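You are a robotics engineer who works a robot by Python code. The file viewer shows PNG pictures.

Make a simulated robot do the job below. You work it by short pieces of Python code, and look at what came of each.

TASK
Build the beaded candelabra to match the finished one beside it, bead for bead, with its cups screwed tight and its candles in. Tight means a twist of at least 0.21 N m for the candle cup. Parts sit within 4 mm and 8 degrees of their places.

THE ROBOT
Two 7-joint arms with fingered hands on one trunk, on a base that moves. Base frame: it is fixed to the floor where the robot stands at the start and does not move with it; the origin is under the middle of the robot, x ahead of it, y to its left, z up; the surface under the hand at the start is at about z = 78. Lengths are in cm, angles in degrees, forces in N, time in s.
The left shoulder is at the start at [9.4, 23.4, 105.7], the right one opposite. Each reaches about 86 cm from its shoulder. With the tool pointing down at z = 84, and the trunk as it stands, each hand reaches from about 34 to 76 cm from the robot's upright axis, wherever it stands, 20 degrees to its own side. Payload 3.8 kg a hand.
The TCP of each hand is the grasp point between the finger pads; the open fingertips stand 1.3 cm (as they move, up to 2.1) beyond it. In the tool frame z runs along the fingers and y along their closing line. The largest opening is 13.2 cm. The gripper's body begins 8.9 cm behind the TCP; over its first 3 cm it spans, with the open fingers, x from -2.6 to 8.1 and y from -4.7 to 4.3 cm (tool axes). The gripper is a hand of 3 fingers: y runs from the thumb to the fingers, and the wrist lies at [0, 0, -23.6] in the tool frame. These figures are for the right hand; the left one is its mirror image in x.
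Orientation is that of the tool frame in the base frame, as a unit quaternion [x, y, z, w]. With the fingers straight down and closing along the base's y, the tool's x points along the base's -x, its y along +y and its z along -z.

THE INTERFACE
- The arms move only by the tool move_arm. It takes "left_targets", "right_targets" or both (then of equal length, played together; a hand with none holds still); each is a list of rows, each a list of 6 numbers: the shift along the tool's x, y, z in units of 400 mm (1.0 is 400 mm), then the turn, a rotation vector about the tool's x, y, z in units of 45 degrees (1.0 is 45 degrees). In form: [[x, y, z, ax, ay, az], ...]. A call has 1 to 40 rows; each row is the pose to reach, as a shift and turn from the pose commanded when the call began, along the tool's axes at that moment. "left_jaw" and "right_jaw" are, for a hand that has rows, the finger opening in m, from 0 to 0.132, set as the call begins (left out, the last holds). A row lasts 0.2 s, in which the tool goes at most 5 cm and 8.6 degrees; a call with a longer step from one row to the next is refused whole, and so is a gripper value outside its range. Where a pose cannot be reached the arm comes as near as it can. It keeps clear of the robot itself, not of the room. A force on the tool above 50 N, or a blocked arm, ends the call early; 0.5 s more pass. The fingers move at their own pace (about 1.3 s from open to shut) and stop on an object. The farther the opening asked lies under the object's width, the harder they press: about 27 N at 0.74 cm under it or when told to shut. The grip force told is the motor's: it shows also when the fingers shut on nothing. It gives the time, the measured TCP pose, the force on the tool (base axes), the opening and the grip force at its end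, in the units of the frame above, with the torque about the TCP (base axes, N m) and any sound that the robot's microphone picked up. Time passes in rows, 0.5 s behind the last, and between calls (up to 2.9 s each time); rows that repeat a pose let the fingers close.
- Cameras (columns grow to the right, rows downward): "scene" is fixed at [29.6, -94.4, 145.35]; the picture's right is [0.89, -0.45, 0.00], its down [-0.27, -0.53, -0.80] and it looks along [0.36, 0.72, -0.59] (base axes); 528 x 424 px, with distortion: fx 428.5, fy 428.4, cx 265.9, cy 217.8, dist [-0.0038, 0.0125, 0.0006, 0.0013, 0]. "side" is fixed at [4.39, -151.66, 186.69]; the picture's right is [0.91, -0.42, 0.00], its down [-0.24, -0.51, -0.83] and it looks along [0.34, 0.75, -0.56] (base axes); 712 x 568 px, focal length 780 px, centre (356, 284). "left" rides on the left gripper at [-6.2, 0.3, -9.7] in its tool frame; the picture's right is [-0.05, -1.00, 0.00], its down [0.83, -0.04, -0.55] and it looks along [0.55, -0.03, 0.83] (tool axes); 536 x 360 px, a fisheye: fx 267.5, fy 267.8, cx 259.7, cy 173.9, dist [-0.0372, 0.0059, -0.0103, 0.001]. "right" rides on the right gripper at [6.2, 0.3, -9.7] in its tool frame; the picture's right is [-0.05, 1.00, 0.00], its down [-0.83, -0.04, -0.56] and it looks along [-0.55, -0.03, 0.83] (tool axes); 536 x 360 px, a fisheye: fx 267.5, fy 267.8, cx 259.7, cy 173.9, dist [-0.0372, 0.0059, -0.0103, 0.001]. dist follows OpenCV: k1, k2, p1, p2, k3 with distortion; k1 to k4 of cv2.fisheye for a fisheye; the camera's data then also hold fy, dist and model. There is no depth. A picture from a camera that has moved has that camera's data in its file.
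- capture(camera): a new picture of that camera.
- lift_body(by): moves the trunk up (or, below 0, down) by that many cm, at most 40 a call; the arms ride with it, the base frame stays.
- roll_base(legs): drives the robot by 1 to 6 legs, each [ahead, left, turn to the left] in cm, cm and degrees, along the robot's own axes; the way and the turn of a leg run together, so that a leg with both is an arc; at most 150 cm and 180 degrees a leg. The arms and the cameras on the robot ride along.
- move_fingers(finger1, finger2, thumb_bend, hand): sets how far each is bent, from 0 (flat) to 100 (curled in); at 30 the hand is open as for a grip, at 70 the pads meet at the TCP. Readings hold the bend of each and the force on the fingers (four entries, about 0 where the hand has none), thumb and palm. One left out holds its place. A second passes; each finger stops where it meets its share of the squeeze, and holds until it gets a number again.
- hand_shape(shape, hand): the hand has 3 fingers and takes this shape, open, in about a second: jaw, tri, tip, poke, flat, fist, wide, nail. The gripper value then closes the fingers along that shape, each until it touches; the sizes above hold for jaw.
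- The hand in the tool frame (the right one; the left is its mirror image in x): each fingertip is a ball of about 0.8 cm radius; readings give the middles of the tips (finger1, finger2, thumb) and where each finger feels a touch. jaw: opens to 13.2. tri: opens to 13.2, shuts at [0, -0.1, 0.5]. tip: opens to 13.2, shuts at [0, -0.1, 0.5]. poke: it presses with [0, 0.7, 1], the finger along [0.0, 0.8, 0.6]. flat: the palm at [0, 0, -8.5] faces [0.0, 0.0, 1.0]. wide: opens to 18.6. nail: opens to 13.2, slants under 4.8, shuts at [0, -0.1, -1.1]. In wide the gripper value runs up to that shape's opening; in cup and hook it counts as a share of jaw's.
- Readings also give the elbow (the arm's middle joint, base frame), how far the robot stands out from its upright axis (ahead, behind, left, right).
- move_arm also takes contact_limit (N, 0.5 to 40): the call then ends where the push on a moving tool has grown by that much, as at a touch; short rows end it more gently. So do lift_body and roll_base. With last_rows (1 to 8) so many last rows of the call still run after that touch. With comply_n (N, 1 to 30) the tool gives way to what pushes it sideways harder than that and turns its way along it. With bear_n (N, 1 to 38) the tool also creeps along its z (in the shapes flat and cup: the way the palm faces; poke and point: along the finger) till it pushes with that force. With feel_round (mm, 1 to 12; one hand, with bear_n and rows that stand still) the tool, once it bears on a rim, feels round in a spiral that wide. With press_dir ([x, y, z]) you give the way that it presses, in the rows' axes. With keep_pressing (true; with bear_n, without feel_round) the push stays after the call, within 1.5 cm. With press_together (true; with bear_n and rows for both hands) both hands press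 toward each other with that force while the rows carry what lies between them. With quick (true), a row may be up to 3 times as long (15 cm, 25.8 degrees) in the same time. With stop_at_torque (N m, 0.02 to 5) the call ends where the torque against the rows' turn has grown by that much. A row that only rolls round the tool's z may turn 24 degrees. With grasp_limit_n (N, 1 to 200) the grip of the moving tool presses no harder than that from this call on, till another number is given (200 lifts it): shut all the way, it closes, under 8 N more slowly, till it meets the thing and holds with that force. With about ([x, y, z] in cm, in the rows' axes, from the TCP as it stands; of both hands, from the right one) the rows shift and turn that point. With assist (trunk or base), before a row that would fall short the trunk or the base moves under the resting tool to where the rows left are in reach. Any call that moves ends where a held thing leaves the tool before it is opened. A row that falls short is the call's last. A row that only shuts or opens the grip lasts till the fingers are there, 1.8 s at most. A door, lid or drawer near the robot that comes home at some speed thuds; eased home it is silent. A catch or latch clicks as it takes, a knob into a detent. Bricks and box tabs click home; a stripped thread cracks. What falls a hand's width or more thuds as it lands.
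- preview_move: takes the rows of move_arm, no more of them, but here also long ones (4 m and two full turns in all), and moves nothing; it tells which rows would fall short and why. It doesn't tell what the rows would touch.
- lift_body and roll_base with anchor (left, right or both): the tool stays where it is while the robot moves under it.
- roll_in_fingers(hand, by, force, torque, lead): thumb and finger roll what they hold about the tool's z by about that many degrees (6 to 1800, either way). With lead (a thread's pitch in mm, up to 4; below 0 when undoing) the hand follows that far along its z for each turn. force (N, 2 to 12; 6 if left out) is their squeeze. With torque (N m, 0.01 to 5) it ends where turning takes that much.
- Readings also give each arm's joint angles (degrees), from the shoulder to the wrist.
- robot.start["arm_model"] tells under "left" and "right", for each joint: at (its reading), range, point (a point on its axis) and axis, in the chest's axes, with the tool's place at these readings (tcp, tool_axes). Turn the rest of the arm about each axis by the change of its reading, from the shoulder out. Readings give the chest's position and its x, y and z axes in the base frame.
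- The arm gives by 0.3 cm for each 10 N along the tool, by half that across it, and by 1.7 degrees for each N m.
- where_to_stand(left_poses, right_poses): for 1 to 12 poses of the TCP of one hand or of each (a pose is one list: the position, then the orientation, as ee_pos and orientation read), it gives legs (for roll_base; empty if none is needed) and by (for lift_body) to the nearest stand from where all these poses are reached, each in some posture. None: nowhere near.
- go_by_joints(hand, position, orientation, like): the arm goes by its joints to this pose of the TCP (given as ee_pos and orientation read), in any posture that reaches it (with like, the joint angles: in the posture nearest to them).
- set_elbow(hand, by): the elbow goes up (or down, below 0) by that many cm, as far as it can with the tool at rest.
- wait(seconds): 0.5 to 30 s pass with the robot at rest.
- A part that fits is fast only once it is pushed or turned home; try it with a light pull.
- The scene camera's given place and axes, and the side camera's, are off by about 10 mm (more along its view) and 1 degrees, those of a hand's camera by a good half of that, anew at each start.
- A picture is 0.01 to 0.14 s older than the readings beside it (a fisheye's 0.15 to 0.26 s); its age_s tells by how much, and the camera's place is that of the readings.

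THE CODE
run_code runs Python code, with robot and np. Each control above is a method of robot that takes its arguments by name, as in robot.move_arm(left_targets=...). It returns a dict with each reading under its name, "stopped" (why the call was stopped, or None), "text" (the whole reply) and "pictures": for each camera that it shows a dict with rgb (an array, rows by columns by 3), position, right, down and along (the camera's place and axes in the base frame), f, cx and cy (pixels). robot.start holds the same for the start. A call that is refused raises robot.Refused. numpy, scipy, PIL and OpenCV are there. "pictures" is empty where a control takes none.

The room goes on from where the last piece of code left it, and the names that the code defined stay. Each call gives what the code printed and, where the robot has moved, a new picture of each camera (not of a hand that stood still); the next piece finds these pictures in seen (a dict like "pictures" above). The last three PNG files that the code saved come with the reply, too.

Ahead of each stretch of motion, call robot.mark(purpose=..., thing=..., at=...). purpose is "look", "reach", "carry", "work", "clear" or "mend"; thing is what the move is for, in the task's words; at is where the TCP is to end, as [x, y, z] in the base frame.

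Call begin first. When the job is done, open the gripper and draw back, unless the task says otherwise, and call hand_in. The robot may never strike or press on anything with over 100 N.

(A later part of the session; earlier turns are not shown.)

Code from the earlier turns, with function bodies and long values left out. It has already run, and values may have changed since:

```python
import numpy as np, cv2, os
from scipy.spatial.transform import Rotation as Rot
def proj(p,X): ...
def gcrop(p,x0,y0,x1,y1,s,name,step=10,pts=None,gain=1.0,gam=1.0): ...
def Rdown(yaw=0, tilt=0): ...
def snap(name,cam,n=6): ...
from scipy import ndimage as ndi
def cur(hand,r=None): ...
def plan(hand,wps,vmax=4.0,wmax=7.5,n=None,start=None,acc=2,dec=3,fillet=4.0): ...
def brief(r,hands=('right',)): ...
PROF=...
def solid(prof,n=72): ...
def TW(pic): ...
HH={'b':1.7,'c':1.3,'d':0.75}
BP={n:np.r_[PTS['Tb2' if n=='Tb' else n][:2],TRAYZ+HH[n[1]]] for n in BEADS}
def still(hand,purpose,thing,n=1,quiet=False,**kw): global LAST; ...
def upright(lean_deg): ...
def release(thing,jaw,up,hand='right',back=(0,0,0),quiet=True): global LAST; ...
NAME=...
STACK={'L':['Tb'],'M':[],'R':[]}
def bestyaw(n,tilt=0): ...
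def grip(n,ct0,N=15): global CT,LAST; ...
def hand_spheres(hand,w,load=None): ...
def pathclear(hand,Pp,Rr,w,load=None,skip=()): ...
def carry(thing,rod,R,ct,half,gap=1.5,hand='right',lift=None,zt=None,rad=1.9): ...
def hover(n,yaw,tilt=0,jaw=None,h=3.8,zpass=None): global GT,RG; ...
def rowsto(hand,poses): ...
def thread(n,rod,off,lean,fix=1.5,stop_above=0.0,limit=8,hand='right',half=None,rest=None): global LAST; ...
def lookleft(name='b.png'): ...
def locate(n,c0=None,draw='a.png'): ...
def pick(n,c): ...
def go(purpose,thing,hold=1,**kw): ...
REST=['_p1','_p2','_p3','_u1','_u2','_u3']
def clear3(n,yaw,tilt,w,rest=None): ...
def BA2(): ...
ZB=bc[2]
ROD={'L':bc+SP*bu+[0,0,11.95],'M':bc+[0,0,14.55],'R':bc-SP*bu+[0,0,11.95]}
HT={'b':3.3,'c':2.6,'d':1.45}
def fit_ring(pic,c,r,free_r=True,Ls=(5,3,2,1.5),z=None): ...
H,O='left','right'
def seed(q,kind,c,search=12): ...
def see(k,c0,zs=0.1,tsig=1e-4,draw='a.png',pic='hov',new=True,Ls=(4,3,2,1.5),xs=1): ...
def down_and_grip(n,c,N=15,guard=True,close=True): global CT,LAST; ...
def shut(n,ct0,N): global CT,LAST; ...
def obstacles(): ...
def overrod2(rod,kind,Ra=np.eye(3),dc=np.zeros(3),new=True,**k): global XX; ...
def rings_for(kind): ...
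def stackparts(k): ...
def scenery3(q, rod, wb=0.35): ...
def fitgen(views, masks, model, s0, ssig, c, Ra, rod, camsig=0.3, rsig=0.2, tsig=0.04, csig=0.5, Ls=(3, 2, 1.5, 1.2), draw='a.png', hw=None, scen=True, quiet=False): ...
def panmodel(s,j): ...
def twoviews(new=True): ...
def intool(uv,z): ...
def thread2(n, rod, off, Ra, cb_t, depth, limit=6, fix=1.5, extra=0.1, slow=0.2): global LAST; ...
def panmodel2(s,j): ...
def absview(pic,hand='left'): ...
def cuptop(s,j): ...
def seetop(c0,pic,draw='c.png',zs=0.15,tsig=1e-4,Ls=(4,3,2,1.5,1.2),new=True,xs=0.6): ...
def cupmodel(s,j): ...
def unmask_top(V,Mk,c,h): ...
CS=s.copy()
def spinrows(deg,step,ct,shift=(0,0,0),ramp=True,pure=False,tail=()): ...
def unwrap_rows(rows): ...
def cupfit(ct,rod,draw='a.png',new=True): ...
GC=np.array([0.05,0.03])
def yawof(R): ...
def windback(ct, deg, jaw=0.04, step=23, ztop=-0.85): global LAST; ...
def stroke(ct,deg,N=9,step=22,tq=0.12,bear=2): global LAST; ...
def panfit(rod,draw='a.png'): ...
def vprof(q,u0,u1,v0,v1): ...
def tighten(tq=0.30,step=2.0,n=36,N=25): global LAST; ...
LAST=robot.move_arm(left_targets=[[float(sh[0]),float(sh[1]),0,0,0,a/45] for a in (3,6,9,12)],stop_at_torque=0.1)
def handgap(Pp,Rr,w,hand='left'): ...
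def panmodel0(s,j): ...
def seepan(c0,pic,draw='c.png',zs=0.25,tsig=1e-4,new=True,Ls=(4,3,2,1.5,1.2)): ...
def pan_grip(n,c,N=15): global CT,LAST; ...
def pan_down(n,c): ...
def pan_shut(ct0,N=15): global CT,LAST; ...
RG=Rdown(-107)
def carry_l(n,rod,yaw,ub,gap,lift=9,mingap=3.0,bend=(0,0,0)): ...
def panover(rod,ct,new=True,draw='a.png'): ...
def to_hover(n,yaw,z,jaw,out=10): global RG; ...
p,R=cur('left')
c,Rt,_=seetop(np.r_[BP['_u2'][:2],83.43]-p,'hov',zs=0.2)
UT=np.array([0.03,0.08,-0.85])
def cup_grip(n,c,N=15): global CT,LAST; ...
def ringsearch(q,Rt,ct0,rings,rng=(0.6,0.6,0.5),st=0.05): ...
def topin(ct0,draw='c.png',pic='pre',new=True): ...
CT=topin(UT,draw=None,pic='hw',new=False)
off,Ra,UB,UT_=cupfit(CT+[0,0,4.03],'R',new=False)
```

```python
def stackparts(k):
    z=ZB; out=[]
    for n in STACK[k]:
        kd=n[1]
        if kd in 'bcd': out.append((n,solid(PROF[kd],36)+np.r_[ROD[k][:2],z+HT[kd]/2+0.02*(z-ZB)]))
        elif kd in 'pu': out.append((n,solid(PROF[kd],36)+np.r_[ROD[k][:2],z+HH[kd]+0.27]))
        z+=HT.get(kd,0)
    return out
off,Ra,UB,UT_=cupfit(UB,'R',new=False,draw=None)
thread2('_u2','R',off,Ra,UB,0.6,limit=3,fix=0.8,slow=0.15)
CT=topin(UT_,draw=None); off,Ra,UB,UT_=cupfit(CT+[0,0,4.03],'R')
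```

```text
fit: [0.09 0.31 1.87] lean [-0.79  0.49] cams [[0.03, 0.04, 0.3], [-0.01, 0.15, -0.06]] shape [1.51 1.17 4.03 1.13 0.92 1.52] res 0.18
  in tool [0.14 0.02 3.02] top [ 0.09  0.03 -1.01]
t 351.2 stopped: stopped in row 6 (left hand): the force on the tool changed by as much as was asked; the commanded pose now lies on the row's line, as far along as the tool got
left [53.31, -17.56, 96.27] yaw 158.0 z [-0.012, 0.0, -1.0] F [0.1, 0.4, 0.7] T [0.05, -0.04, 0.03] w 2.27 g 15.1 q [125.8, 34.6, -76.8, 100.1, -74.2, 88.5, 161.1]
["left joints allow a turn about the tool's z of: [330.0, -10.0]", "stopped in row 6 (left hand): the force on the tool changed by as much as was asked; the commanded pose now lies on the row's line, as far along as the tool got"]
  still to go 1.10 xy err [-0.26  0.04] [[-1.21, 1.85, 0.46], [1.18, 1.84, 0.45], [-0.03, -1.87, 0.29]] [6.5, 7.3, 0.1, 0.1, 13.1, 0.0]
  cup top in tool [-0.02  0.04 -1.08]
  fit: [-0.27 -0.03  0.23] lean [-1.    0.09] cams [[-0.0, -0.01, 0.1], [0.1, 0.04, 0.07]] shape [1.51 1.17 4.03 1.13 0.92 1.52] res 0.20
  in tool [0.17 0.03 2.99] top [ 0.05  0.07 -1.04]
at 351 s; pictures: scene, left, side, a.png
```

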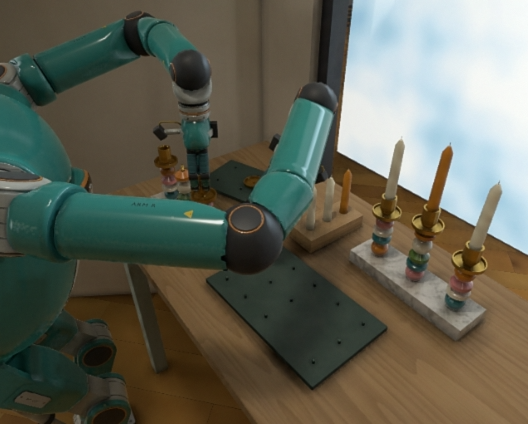

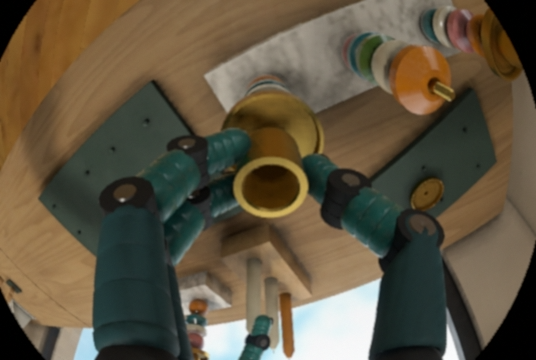

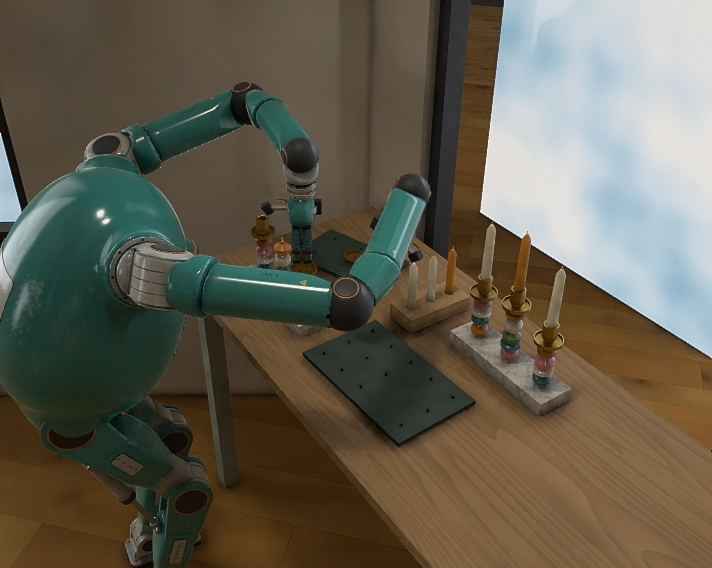

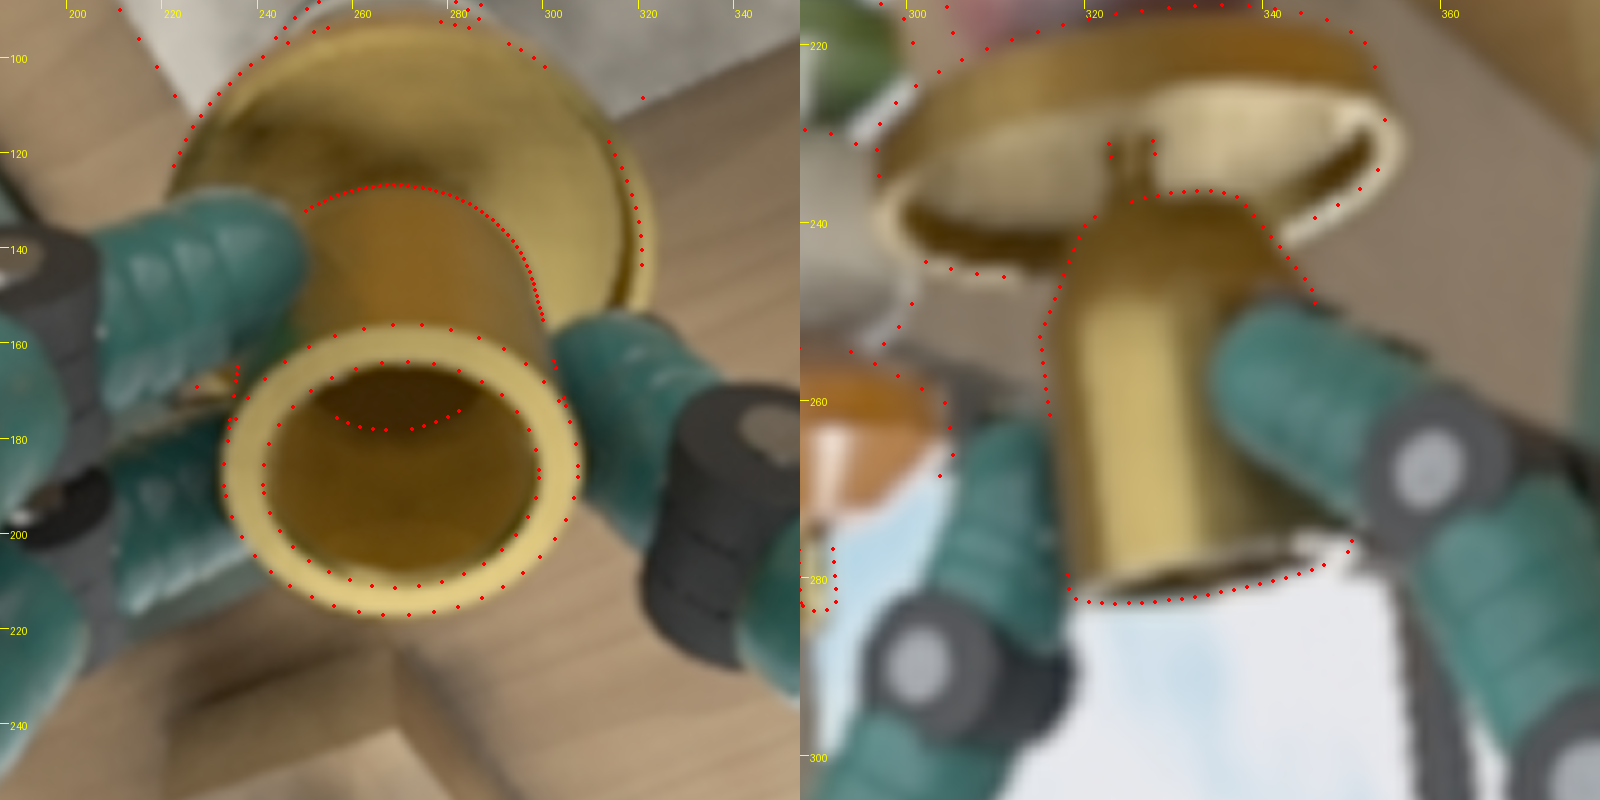

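```python
p,R=cur('left'); R2=upright(np.array([-0.8,0.1]))@R; t=p+R@UB-R2@UB+[0.27,0.03,0.12]
robot.mark(purpose='mend',thing='candle cup',at=[round(float(v),2) for v in t])
LAST=robot.move_arm(left_targets=rowsto('left',[(p+[0.08,0.01,0.12],R),(t,R2),(t,R2)])); brief(LAST,['left'])
off,Ra,UB,UT_=cupfit(UB,'R')
```

```text
t 351.9 stopped: None
left [53.68, -17.41, 96.45] yaw 157.9 z [-0.021, 0.006, -1.0] F [-0.3, -0.1, -0.9] T [0.01, -0.01, -0.04] w 2.27 g 14.9 q [125.8, 34.5, -76.7, 98.9, -73.7, 89.1, 160.1]
["left joints allow a turn about the tool's z of: [330.0, -10.0]"]
  fit: [-0.08 -0.03  0.37] lean [ 0.75 -0.51] cams [[-0.09, -0.22, 0.1], [0.12, 0.08, 0.05]] shape [1.51 1.17 4.03 1.13 0.92 1.52] res 0.20
  in tool [0.08 0.01 3.03] top [ 0.05  0.03 -1.  ]
at 352 s; pictures: scene, left, side, a.png
```

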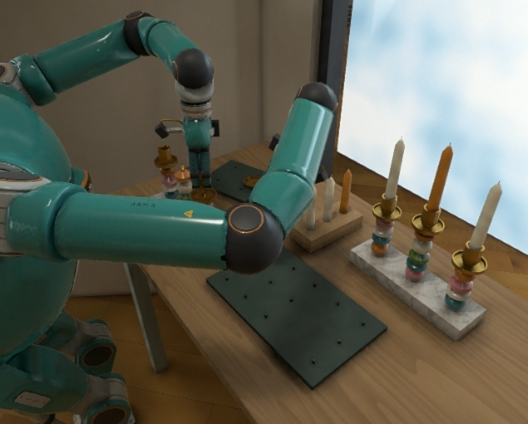

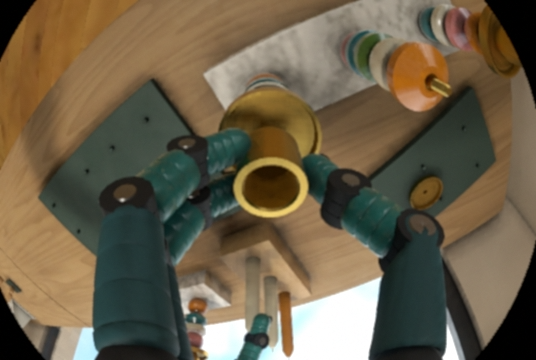

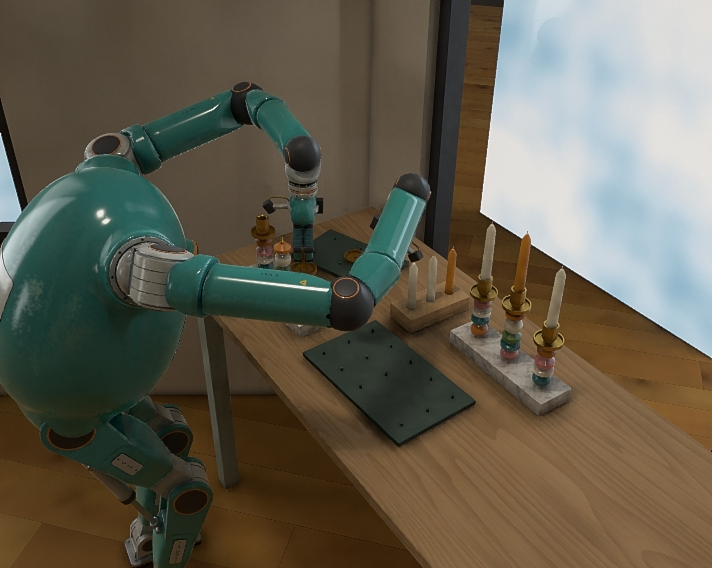

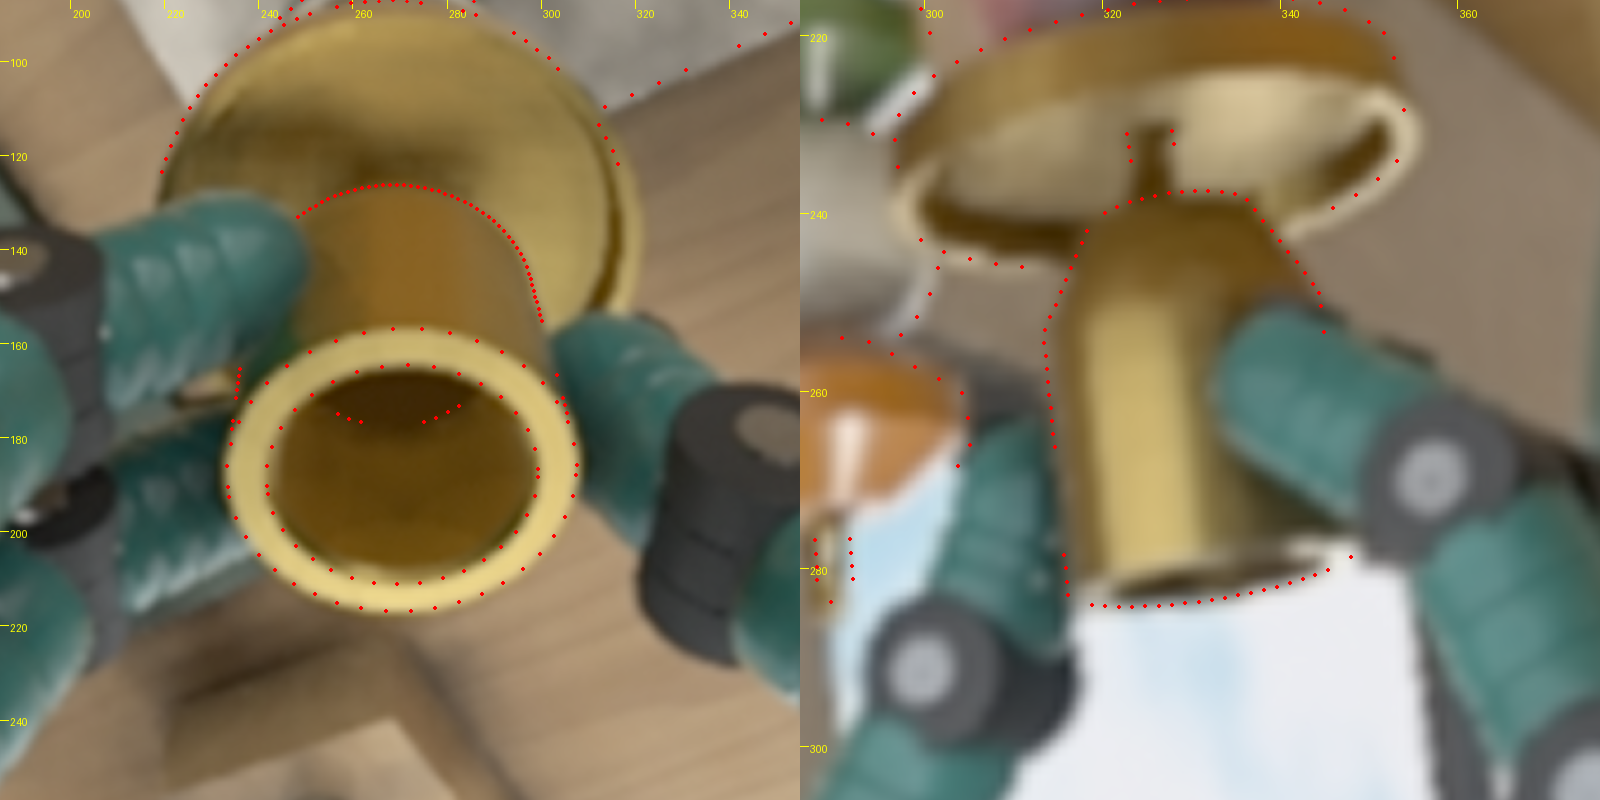

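```python
thread2('_u2','R',np.array([-0.11,-0.05,0.37]),np.eye(3),UB,0.5,limit=3,slow=0.13)
CT=topin(UT_,draw=None); off,Ra,UB,UT_=cupfit(CT+[0,0,4.03],'R')
```

```text
t 354.0 stopped: stopped in row 8 (left hand): the force on the tool changed by as much as was asked; the commanded pose now lies on the row's line, as far along as the tool got
left [53.69, -17.5, 95.75] yaw 157.9 z [-0.023, 0.007, -1.0] F [-2.7, 2.9, 0.0] T [-0.03, 0.01, -0.02] w 2.26 g 14.7 q [125.1, 34.4, -77.2, 99.3, -74.4, 88.5, 160.2]
["left joints allow a turn about the tool's z of: [330.0, -10.0]", "stopped in row 8 (left hand): the force on the tool changed by as much as was asked; the commanded pose now lies on the row's line, as far along as the tool got"]
  still to go 0.27 xy err [-0.1  -0.14] [[-1.21, 1.85, 0.46], [1.18, 1.84, 0.45], [-0.03, -1.96, 0.31]] [7.2, 6.6, 0.0, 0.0, 13.8, 0.0]
  cup top in tool [-0.03  0.   -1.02]
  fit: [ 0.    0.12 -0.39] lean [0.04 0.63] cams [[-0.03, 0.05, 0.02], [0.13, 0.05, 0.07]] shape [1.51 1.17 4.03 1.13 0.92 1.52] res 0.20
  in tool [0.12 0.03 3.  ] top [ 0.   -0.   -1.02]
at 354 s; pictures: scene, left, side, a.png
```

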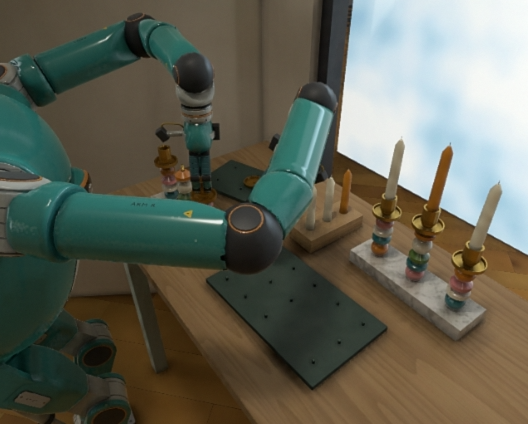

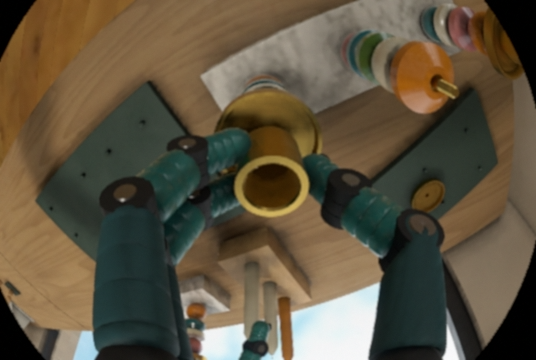

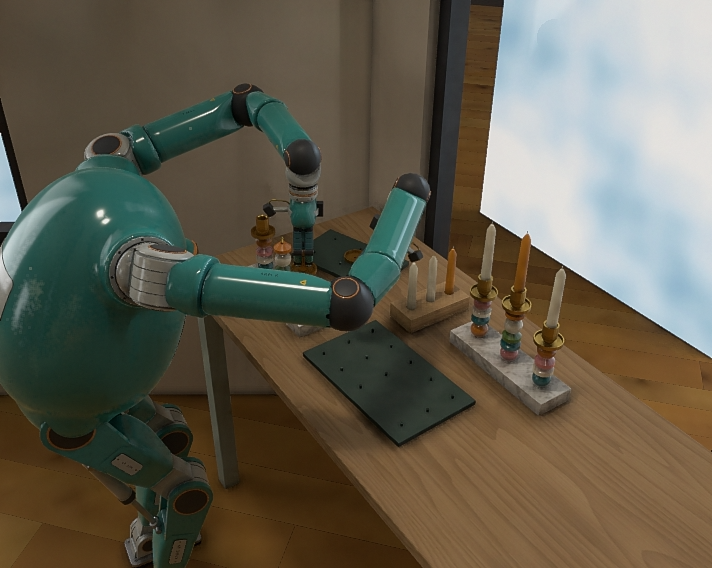

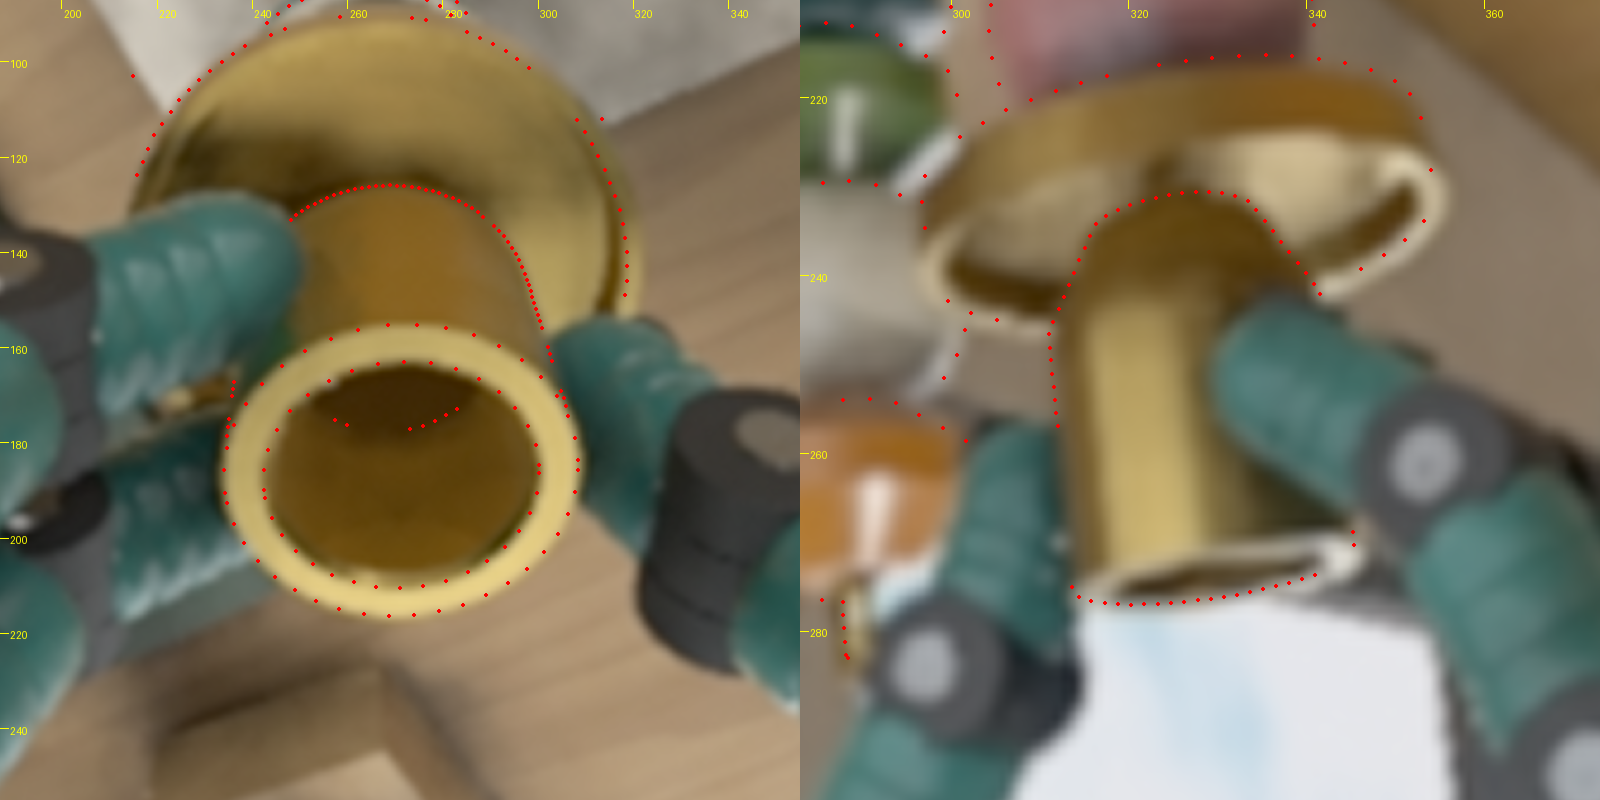

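```python
def first_stroke(ct,deg):
    global LAST
    F=np.array(LAST[H+'_force']); poses=spinrows(deg,20,ct,shift=np.r_[F[:2]*0.015,0]); rows=unwrap_rows(rowsto(H,poses))
    robot.mark(purpose='work',thing='candle cup',at=[round(float(v),2) for v in poses[-1][0]])
    LAST=robot.move_arm(**{H+'_targets':rows,H+'_jaw':0.0},bear_n=4,stop_at_torque=0.15,grasp_limit_n=14); brief(LAST,[H]); print('  ',LAST[H+'_fingertips'],LAST[H+'_finger forces'])
first_stroke(np.array([0.07,0.02,1.5]),326)
ct=topin(UT_,draw=None)
if LAST['stopped'] is None:
    windback(ct,328); ct=topin(np.r_[GC,-0.85],draw=None); off,Ra,UB,UT_=cupfit(ct+[0,0,4.03],'R')
```

```text
t 358.2 stopped: None
left [53.57, -17.39, 95.67] yaw -168.2 z [-0.029, -0.011, -1.0] F [-4.7, 1.1, 1.3] T [0.0, 0.02, 0.05] w 2.21 g 13.3 q [112.3, 30.1, -61.1, 99.5, -84.9, 101.9, -163.5]
["left joints allow a turn about the tool's z of: [0.0, -340.0]"]
   [[-1.21, 1.66, 0.54], [1.16, 1.73, 0.52], [-0.01, -2.07, 0.43]] [7.0, 5.9, 0.0, 0.1, 13.6, 0.0]
  cup top in tool [-0.05 -0.06 -1.05]
t 363.7 stopped: None
left [53.85, -17.37, 95.63] yaw 160.2 z [0.008, -0.001, -1.0] F [0.1, -0.1, 1.1] T [0.03, 0.0, -0.03] w 3.97 g 0.0 q [134.2, 36.5, -86.0, 101.2, -69.3, 80.8, 161.4]
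["left joints allow a turn about the tool's z of: [330.0, -10.0]"]
  cup top in tool [-0.24  0.03 -0.47]
  fit: [-0.08  0.25 -0.68] lean [-0.15  0.11] cams [[-0.06, -0.05, 0.37], [0.15, 0.08, 0.22]] shape [1.51 1.17 4.03 1.13 0.92 1.52] res 0.20
  in tool [-0.22  0.03  3.53] top [-0.2   0.02 -0.5 ]
at 364 s; pictures: scene, left, side, a.png
```

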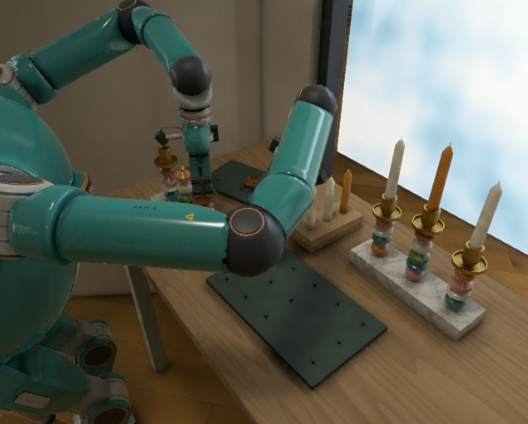

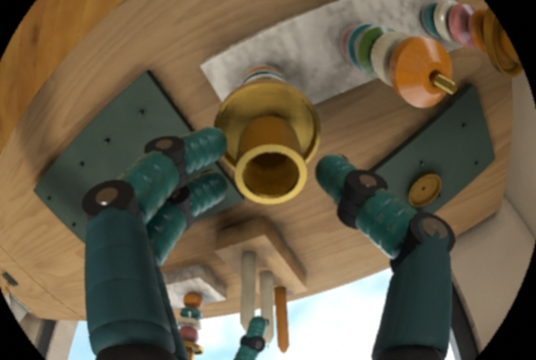

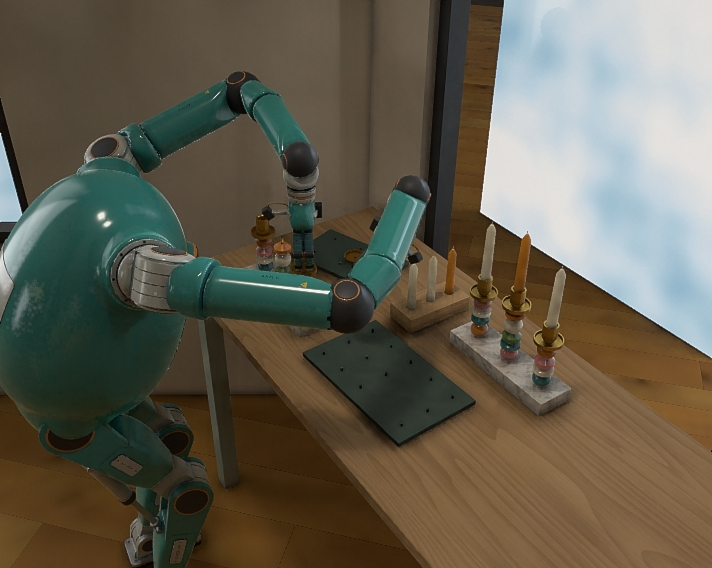

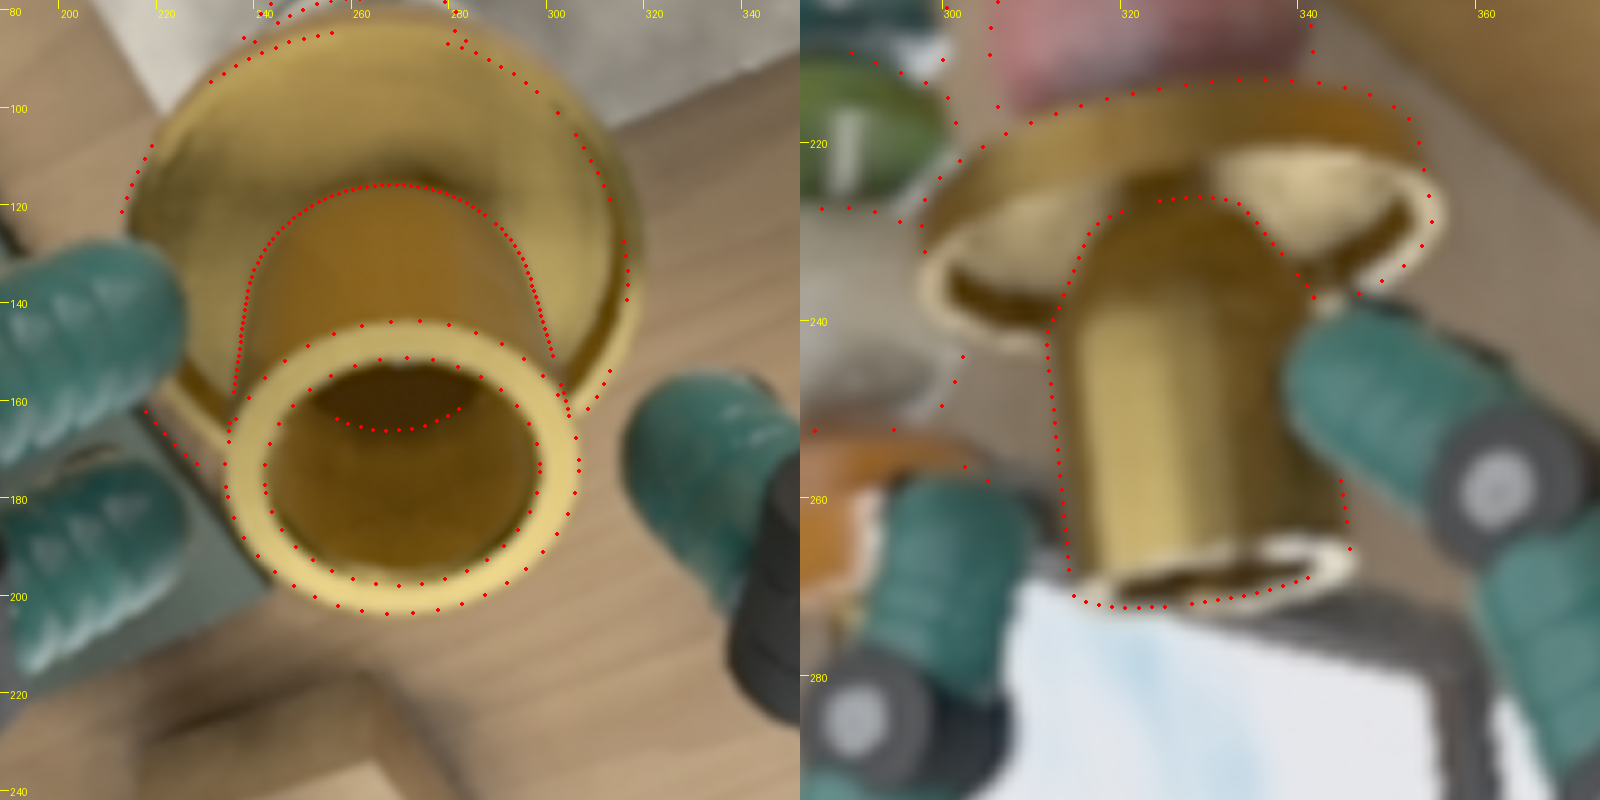

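```python
def stroke(ct,deg,N=9,step=22,tq=0.12,bear=2):
    global LAST
    p,R=cur(H); dz=ct[2]+0.9 if abs(ct[2]+0.9)>0.2 else 0; sh=R@np.r_[ct[:2]-GC,dz]; c=p+R@np.r_[ct[:2],dz]
    st=np.array([0.5]+[1]*int(np.ceil(deg/step-1))+[0.5]); ang=np.cumsum(st)/st.sum()*deg
    poses=[(p+sh,R)]*2+[(c-R2@np.r_[GC,0],R2) for t in ang for R2 in [R@Rot.from_rotvec([0,0,np.radians(t)]).as_matrix()]]
    rows=unwrap_rows(rowsto(H,poses))
    robot.mark(purpose='work',thing='candle cup',at=[round(float(v),2) for v in poses[-1][0]])
    LAST=robot.move_arm(**{H+'_targets':rows,H+'_jaw':0.0},grasp_limit_n=N,stop_at_torque=tq,bear_n=bear); brief(LAST,[H]); print('  ',LAST[H+'_fingertips'],LAST[H+'_finger forces'])
def back_and_centre(deg):
    # the side force felt tells how far the commanded pose lies off the cup
    ct=topin(np.r_[GC,-0.9],draw=None); p,R=cur(H); F=np.array(LAST[H+'_force']); F[2]=0
    windback(ct+R.T@F*0.025,deg); return topin(np.r_[GC,-0.85],draw=None)
for i in range(2):
    stroke(ct,326)
    if LAST['stopped'] or np.linalg.norm(LAST['left_force'][:2])>7: break
    ct=back_and_centre(326)
    if np.abs(ct-np.r_[GC,-0.85]).max()>0.55: break
```

```text
t 368.2 stopped: None
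left [53.39, -17.33, 94.99] yaw -166.3 z [0.003, -0.008, -1.0] F [-0.6, -3.1, 1.9] T [-0.07, 0.01, 0.01] w 2.22 g 9.0 q [114.8, 31.3, -63.2, 102.0, -84.7, 100.2, -159.7]
["left joints allow a turn about the tool's z of: [10.0, -360.0]"]
   [[-1.22, 1.76, 0.51], [1.19, 1.88, 0.59], [0.0, -1.86, 0.3]] [5.2, 6.3, 0.0, 0.0, 7.2, 0.1]
  cup top in tool [ 0.22  0.09 -1.58]
t 372.8 stopped: None
left [53.66, -17.39, 95.55] yaw 160.0 z [-0.0, 0.01, -1.0] F [0.4, -0.1, -0.1] T [-0.01, 0.0, 0.05] w 4.06 g 0.0 q [130.5, 35.6, -82.0, 100.8, -71.9, 84.6, 162.5]
["left joints allow a turn about the tool's z of: [330.0, -10.0]"]
  cup top in tool [ 0.08  0.08 -0.88]
t 378.8 stopped: None
left [53.48, -17.51, 95.42] yaw -165.9 z [0.003, 0.004, -1.0] F [-0.6, -2.0, 2.3] T [-0.03, -0.05, 0.02] w 2.27 g 8.7 q [114.3, 30.3, -61.9, 100.9, -85.1, 102.2, -159.5]
["left joints allow a turn about the tool's z of: [10.0, -360.0]"]
   [[-1.12, 1.75, 0.43], [1.19, 1.8, 0.46], [0.01, -2.05, 0.36]] [4.8, 5.7, 0.0, 0.0, 8.1, 0.1]
  cup top in tool [ 0.1  -0.02 -1.11]
t 383.6 stopped: None
left [53.61, -17.43, 95.62] yaw 159.9 z [-0.004, 0.003, -1.0] F [-0.6, 0.2, -0.8] T [0.01, 0.03, 0.01] w 3.93 g 0.1 q [135.5, 36.3, -88.0, 100.9, -67.7, 79.3, 160.5]
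["left joints allow a turn about the tool's z of: [330.0, -40.0]"]
  cup top in tool [ 0.09 -0.02 -0.86]
at 384 s; pictures: scene, side
```

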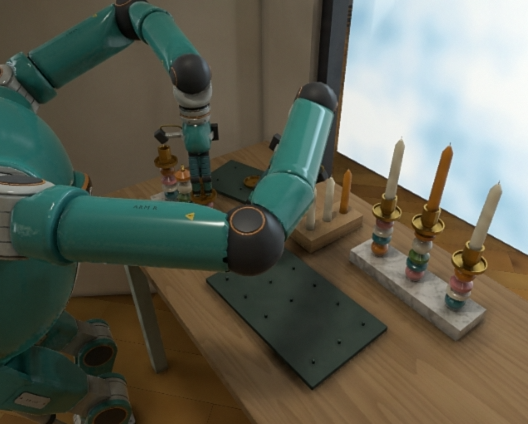

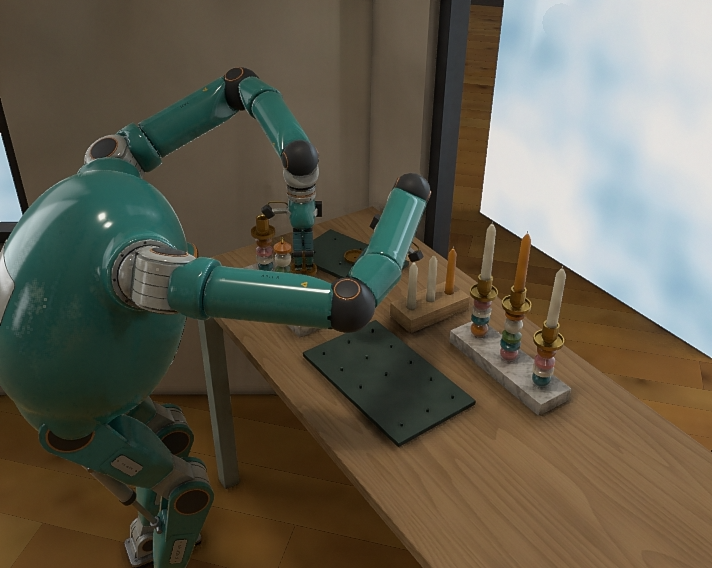

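```python
for i in range(2):
    stroke(ct,326,step=22 if i==0 else 19)
    if LAST['stopped'] or np.linalg.norm(LAST['left_force'][:2])>7 or LAST['left_torque'][2]>0.09: break
    ct=back_and_centre(326)
    if np.abs(ct-np.r_[GC,-0.85]).max()>0.55: break
ct=topin(np.r_[GC,-0.9],draw=None); off,Ra,UB,UT_=cupfit(ct+[0,0,4.03],'R')
```

```text
t 389.5 stopped: None
left [53.58, -17.45, 95.35] yaw -166.4 z [-0.003, 0.006, -1.0] F [-2.9, -0.6, 2.7] T [-0.05, 0.0, 0.03] w 2.19 g 9.1 q [115.4, 30.8, -63.1, 100.6, -84.0, 101.0, -160.4]
["left joints allow a turn about the tool's z of: [10.0, -360.0]"]
   [[-1.2, 1.68, 0.5], [1.14, 1.79, 0.58], [0.02, -2.06, 0.52]] [5.8, 5.1, 0.1, 0.1, 8.7, 0.1]
  cup top in tool [ 0.07 -0.04 -1.07]
t 394.9 stopped: None
left [53.65, -17.41, 95.61] yaw 160.1 z [-0.0, -0.002, -1.0] F [-0.8, 0.5, -0.8] T [0.01, 0.01, 0.01] w 3.91 g 0.1 q [131.5, 36.3, -82.0, 101.2, -71.2, 83.9, 162.6]
["left joints allow a turn about the tool's z of: [330.0, -10.0]"]
  cup top in tool [ 0.12 -0.08 -0.51]
t 398.9 stopped: stopped in row 16 (left hand): the torque grew by the amount asked; the commanded pose is now the measured one
left [53.47, -17.52, 95.04] yaw -72.4 z [-0.004, -0.005, -1.0] F [-1.5, 0.1, 0.8] T [-0.02, 0.02, -0.01] w 2.22 g 9.3 q [117.3, 31.9, -65.1, 101.0, -82.6, 98.6, -66.4]
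["left joints allow a turn about the tool's z of: [100.0, -240.0]", 'stopped in row 16 (left hand): the torque grew by the amount asked; the commanded pose is now the measured one']
   [[-1.2, 1.8, 0.5], [1.2, 1.79, 0.46], [-0.07, -1.98, 0.41]] [4.4, 3.1, 0.0, 0.1, 7.7, 0.0]
  cup top in tool [ 0.06 -0.06 -1.25]
  fit: [-0.02 -0.02 -0.85] lean [-0.51 -0.11] cams [[0.21, -0.17, 0.06], [-0.1, -0.01, 0.04]] shape [1.51 1.17 4.03 1.13 0.92 1.52] res 0.21
  in tool [0.06 0.01 2.8 ] top [ 0.05 -0.05 -1.23]
at 399 s; pictures: scene, left, side, a.png
```

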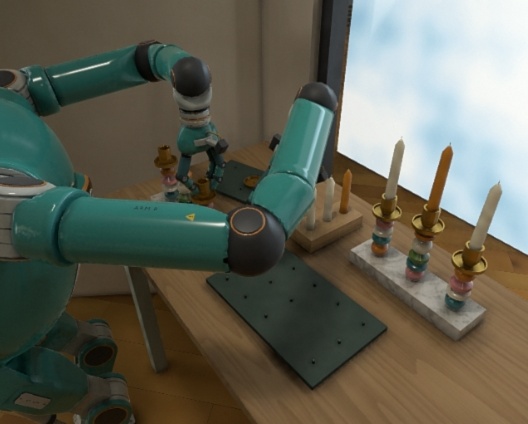

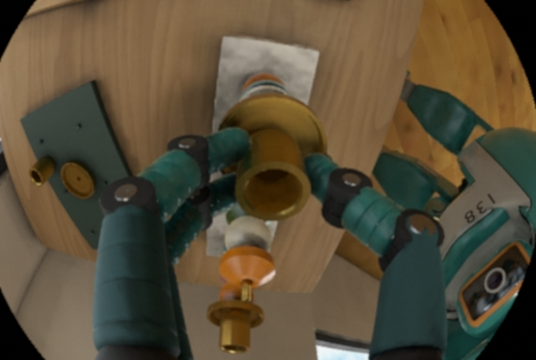

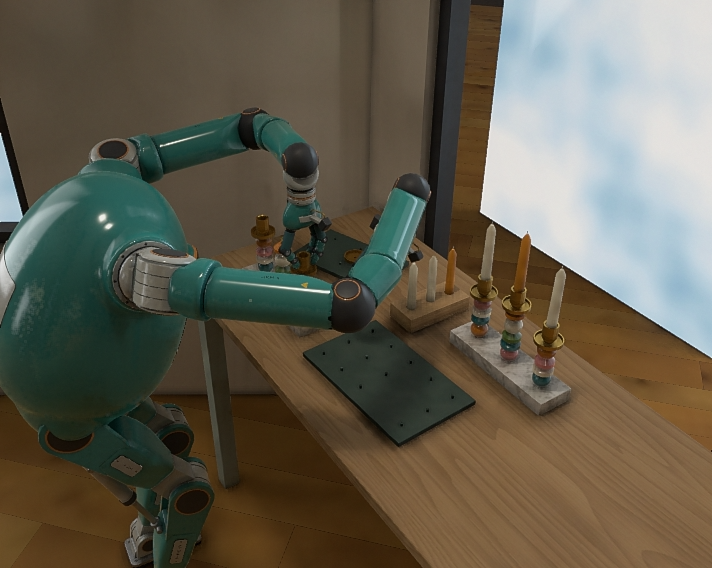

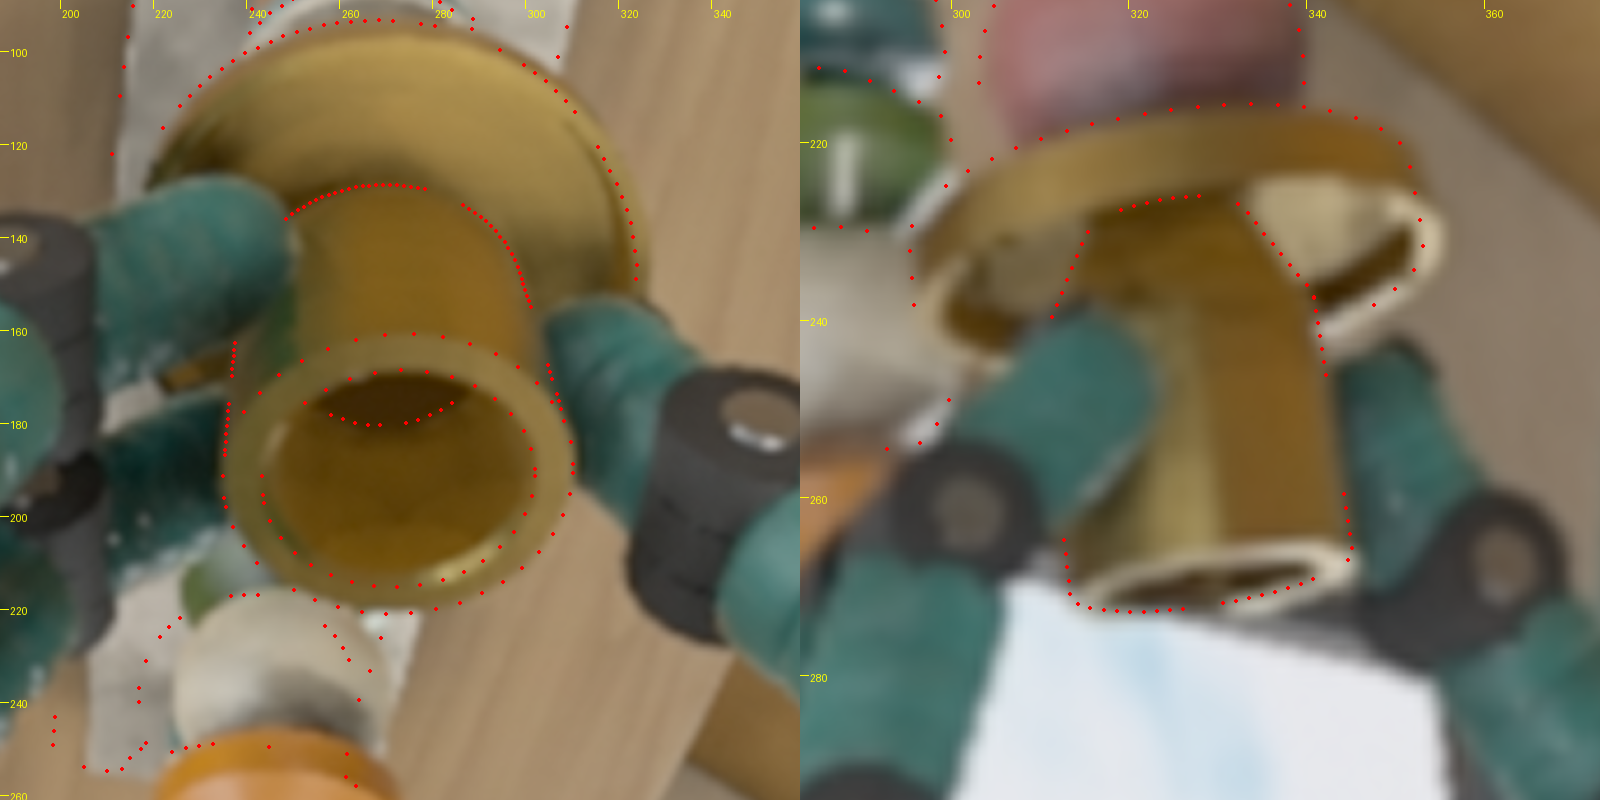

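```python
tighten(tq=0.30,step=3.5,n=24,N=26)
```

```text
t 405.2 stopped: None
left [53.51, -17.53, 94.96] yaw -156.2 z [-0.003, -0.005, -1.0] F [1.1, 2.9, 1.1] T [-0.02, -0.03, 0.27] w 2.12 g 26.0 q [117.5, 32.0, -65.0, 101.2, -82.6, 98.8, -149.9]
["left joints allow a turn about the tool's z of: [20.0, -360.0]"]
  turned 83.8 [[-1.17, 1.68, 0.5], [1.22, 1.69, 0.5], [0.0, -1.96, 0.44]] [11.8, 16.2, 0.0, 0.0, 26.0, 0.0]
at 405 s; pictures: scene, left, side
```

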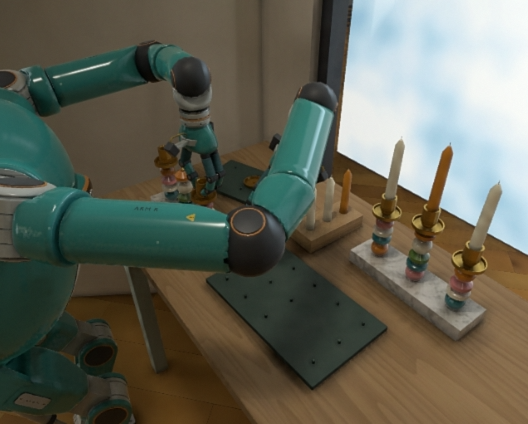

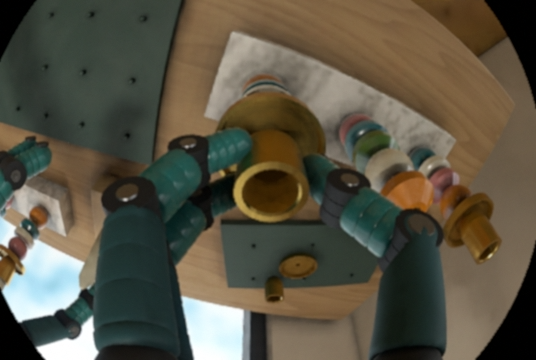

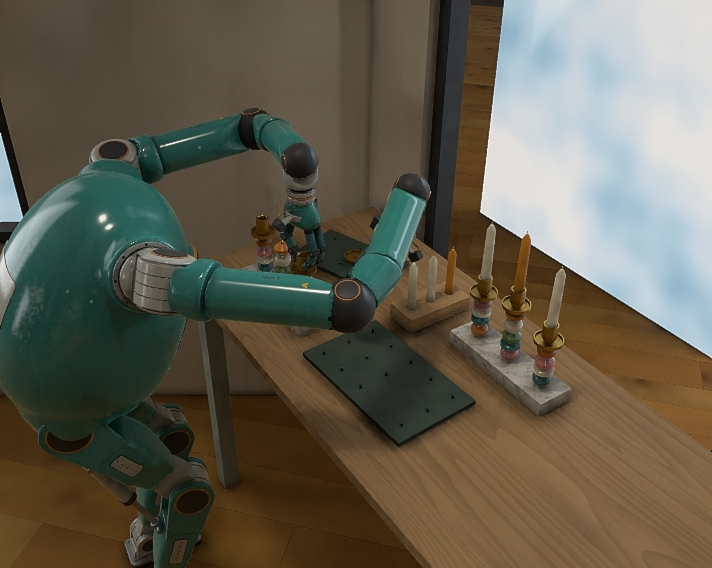

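```python
STACK['R'].append('_u2')
release('candle cup',0.045,3.9,hand='left')
to_hover('_p2',8,85.6,0.08)
p,R=cur('left'); c,Rt,Ra=seepan(np.r_[BP['_p2'][:2],79.6]-p,'hov'); print(c+p)
q,m=absview('hov'); gcrop(q,150,40,400,240,5,'a.png',gam=0.55)
```

```text
t 407.3 stopped: None
left [53.71, -17.33, 98.81] yaw -156.5 z [-0.004, -0.003, -1.0] F [0.8, 0.2, -0.3] T [-0.01, -0.01, 0.0] w 4.44 g 0.0 q [120.9, 32.4, -62.3, 98.9, -79.0, 101.9, -151.0]
["left joints allow a turn about the tool's z of: [20.0, -350.0]"]
  gap 7.0
  room left {}
t 412.5 stopped: None
left [74.17, -0.25, 85.66] yaw 7.8 z [0.002, -0.004, -1.0] F [-0.4, -0.3, -0.6] T [-0.01, 0.01, 0.0] w 7.86 g 0.1 q [108.0, 45.4, -75.1, 71.1, -88.5, 87.7, -32.4]
["left joints allow a turn about the tool's z of: [140.0, -200.0]"]
  left rows 24 err [-0.18 -0.22  0.06]
  fit: [-0.01  0.08 -5.95] lean [-0.  0.] cams [[-0.0, -0.0, -0.0]] shape [2.85 2.62 0.92 0.24 0.36] res 0.20
[74.16 -0.17 79.71]
at 413 s; pictures: scene, left, side, c.png, a.png
```

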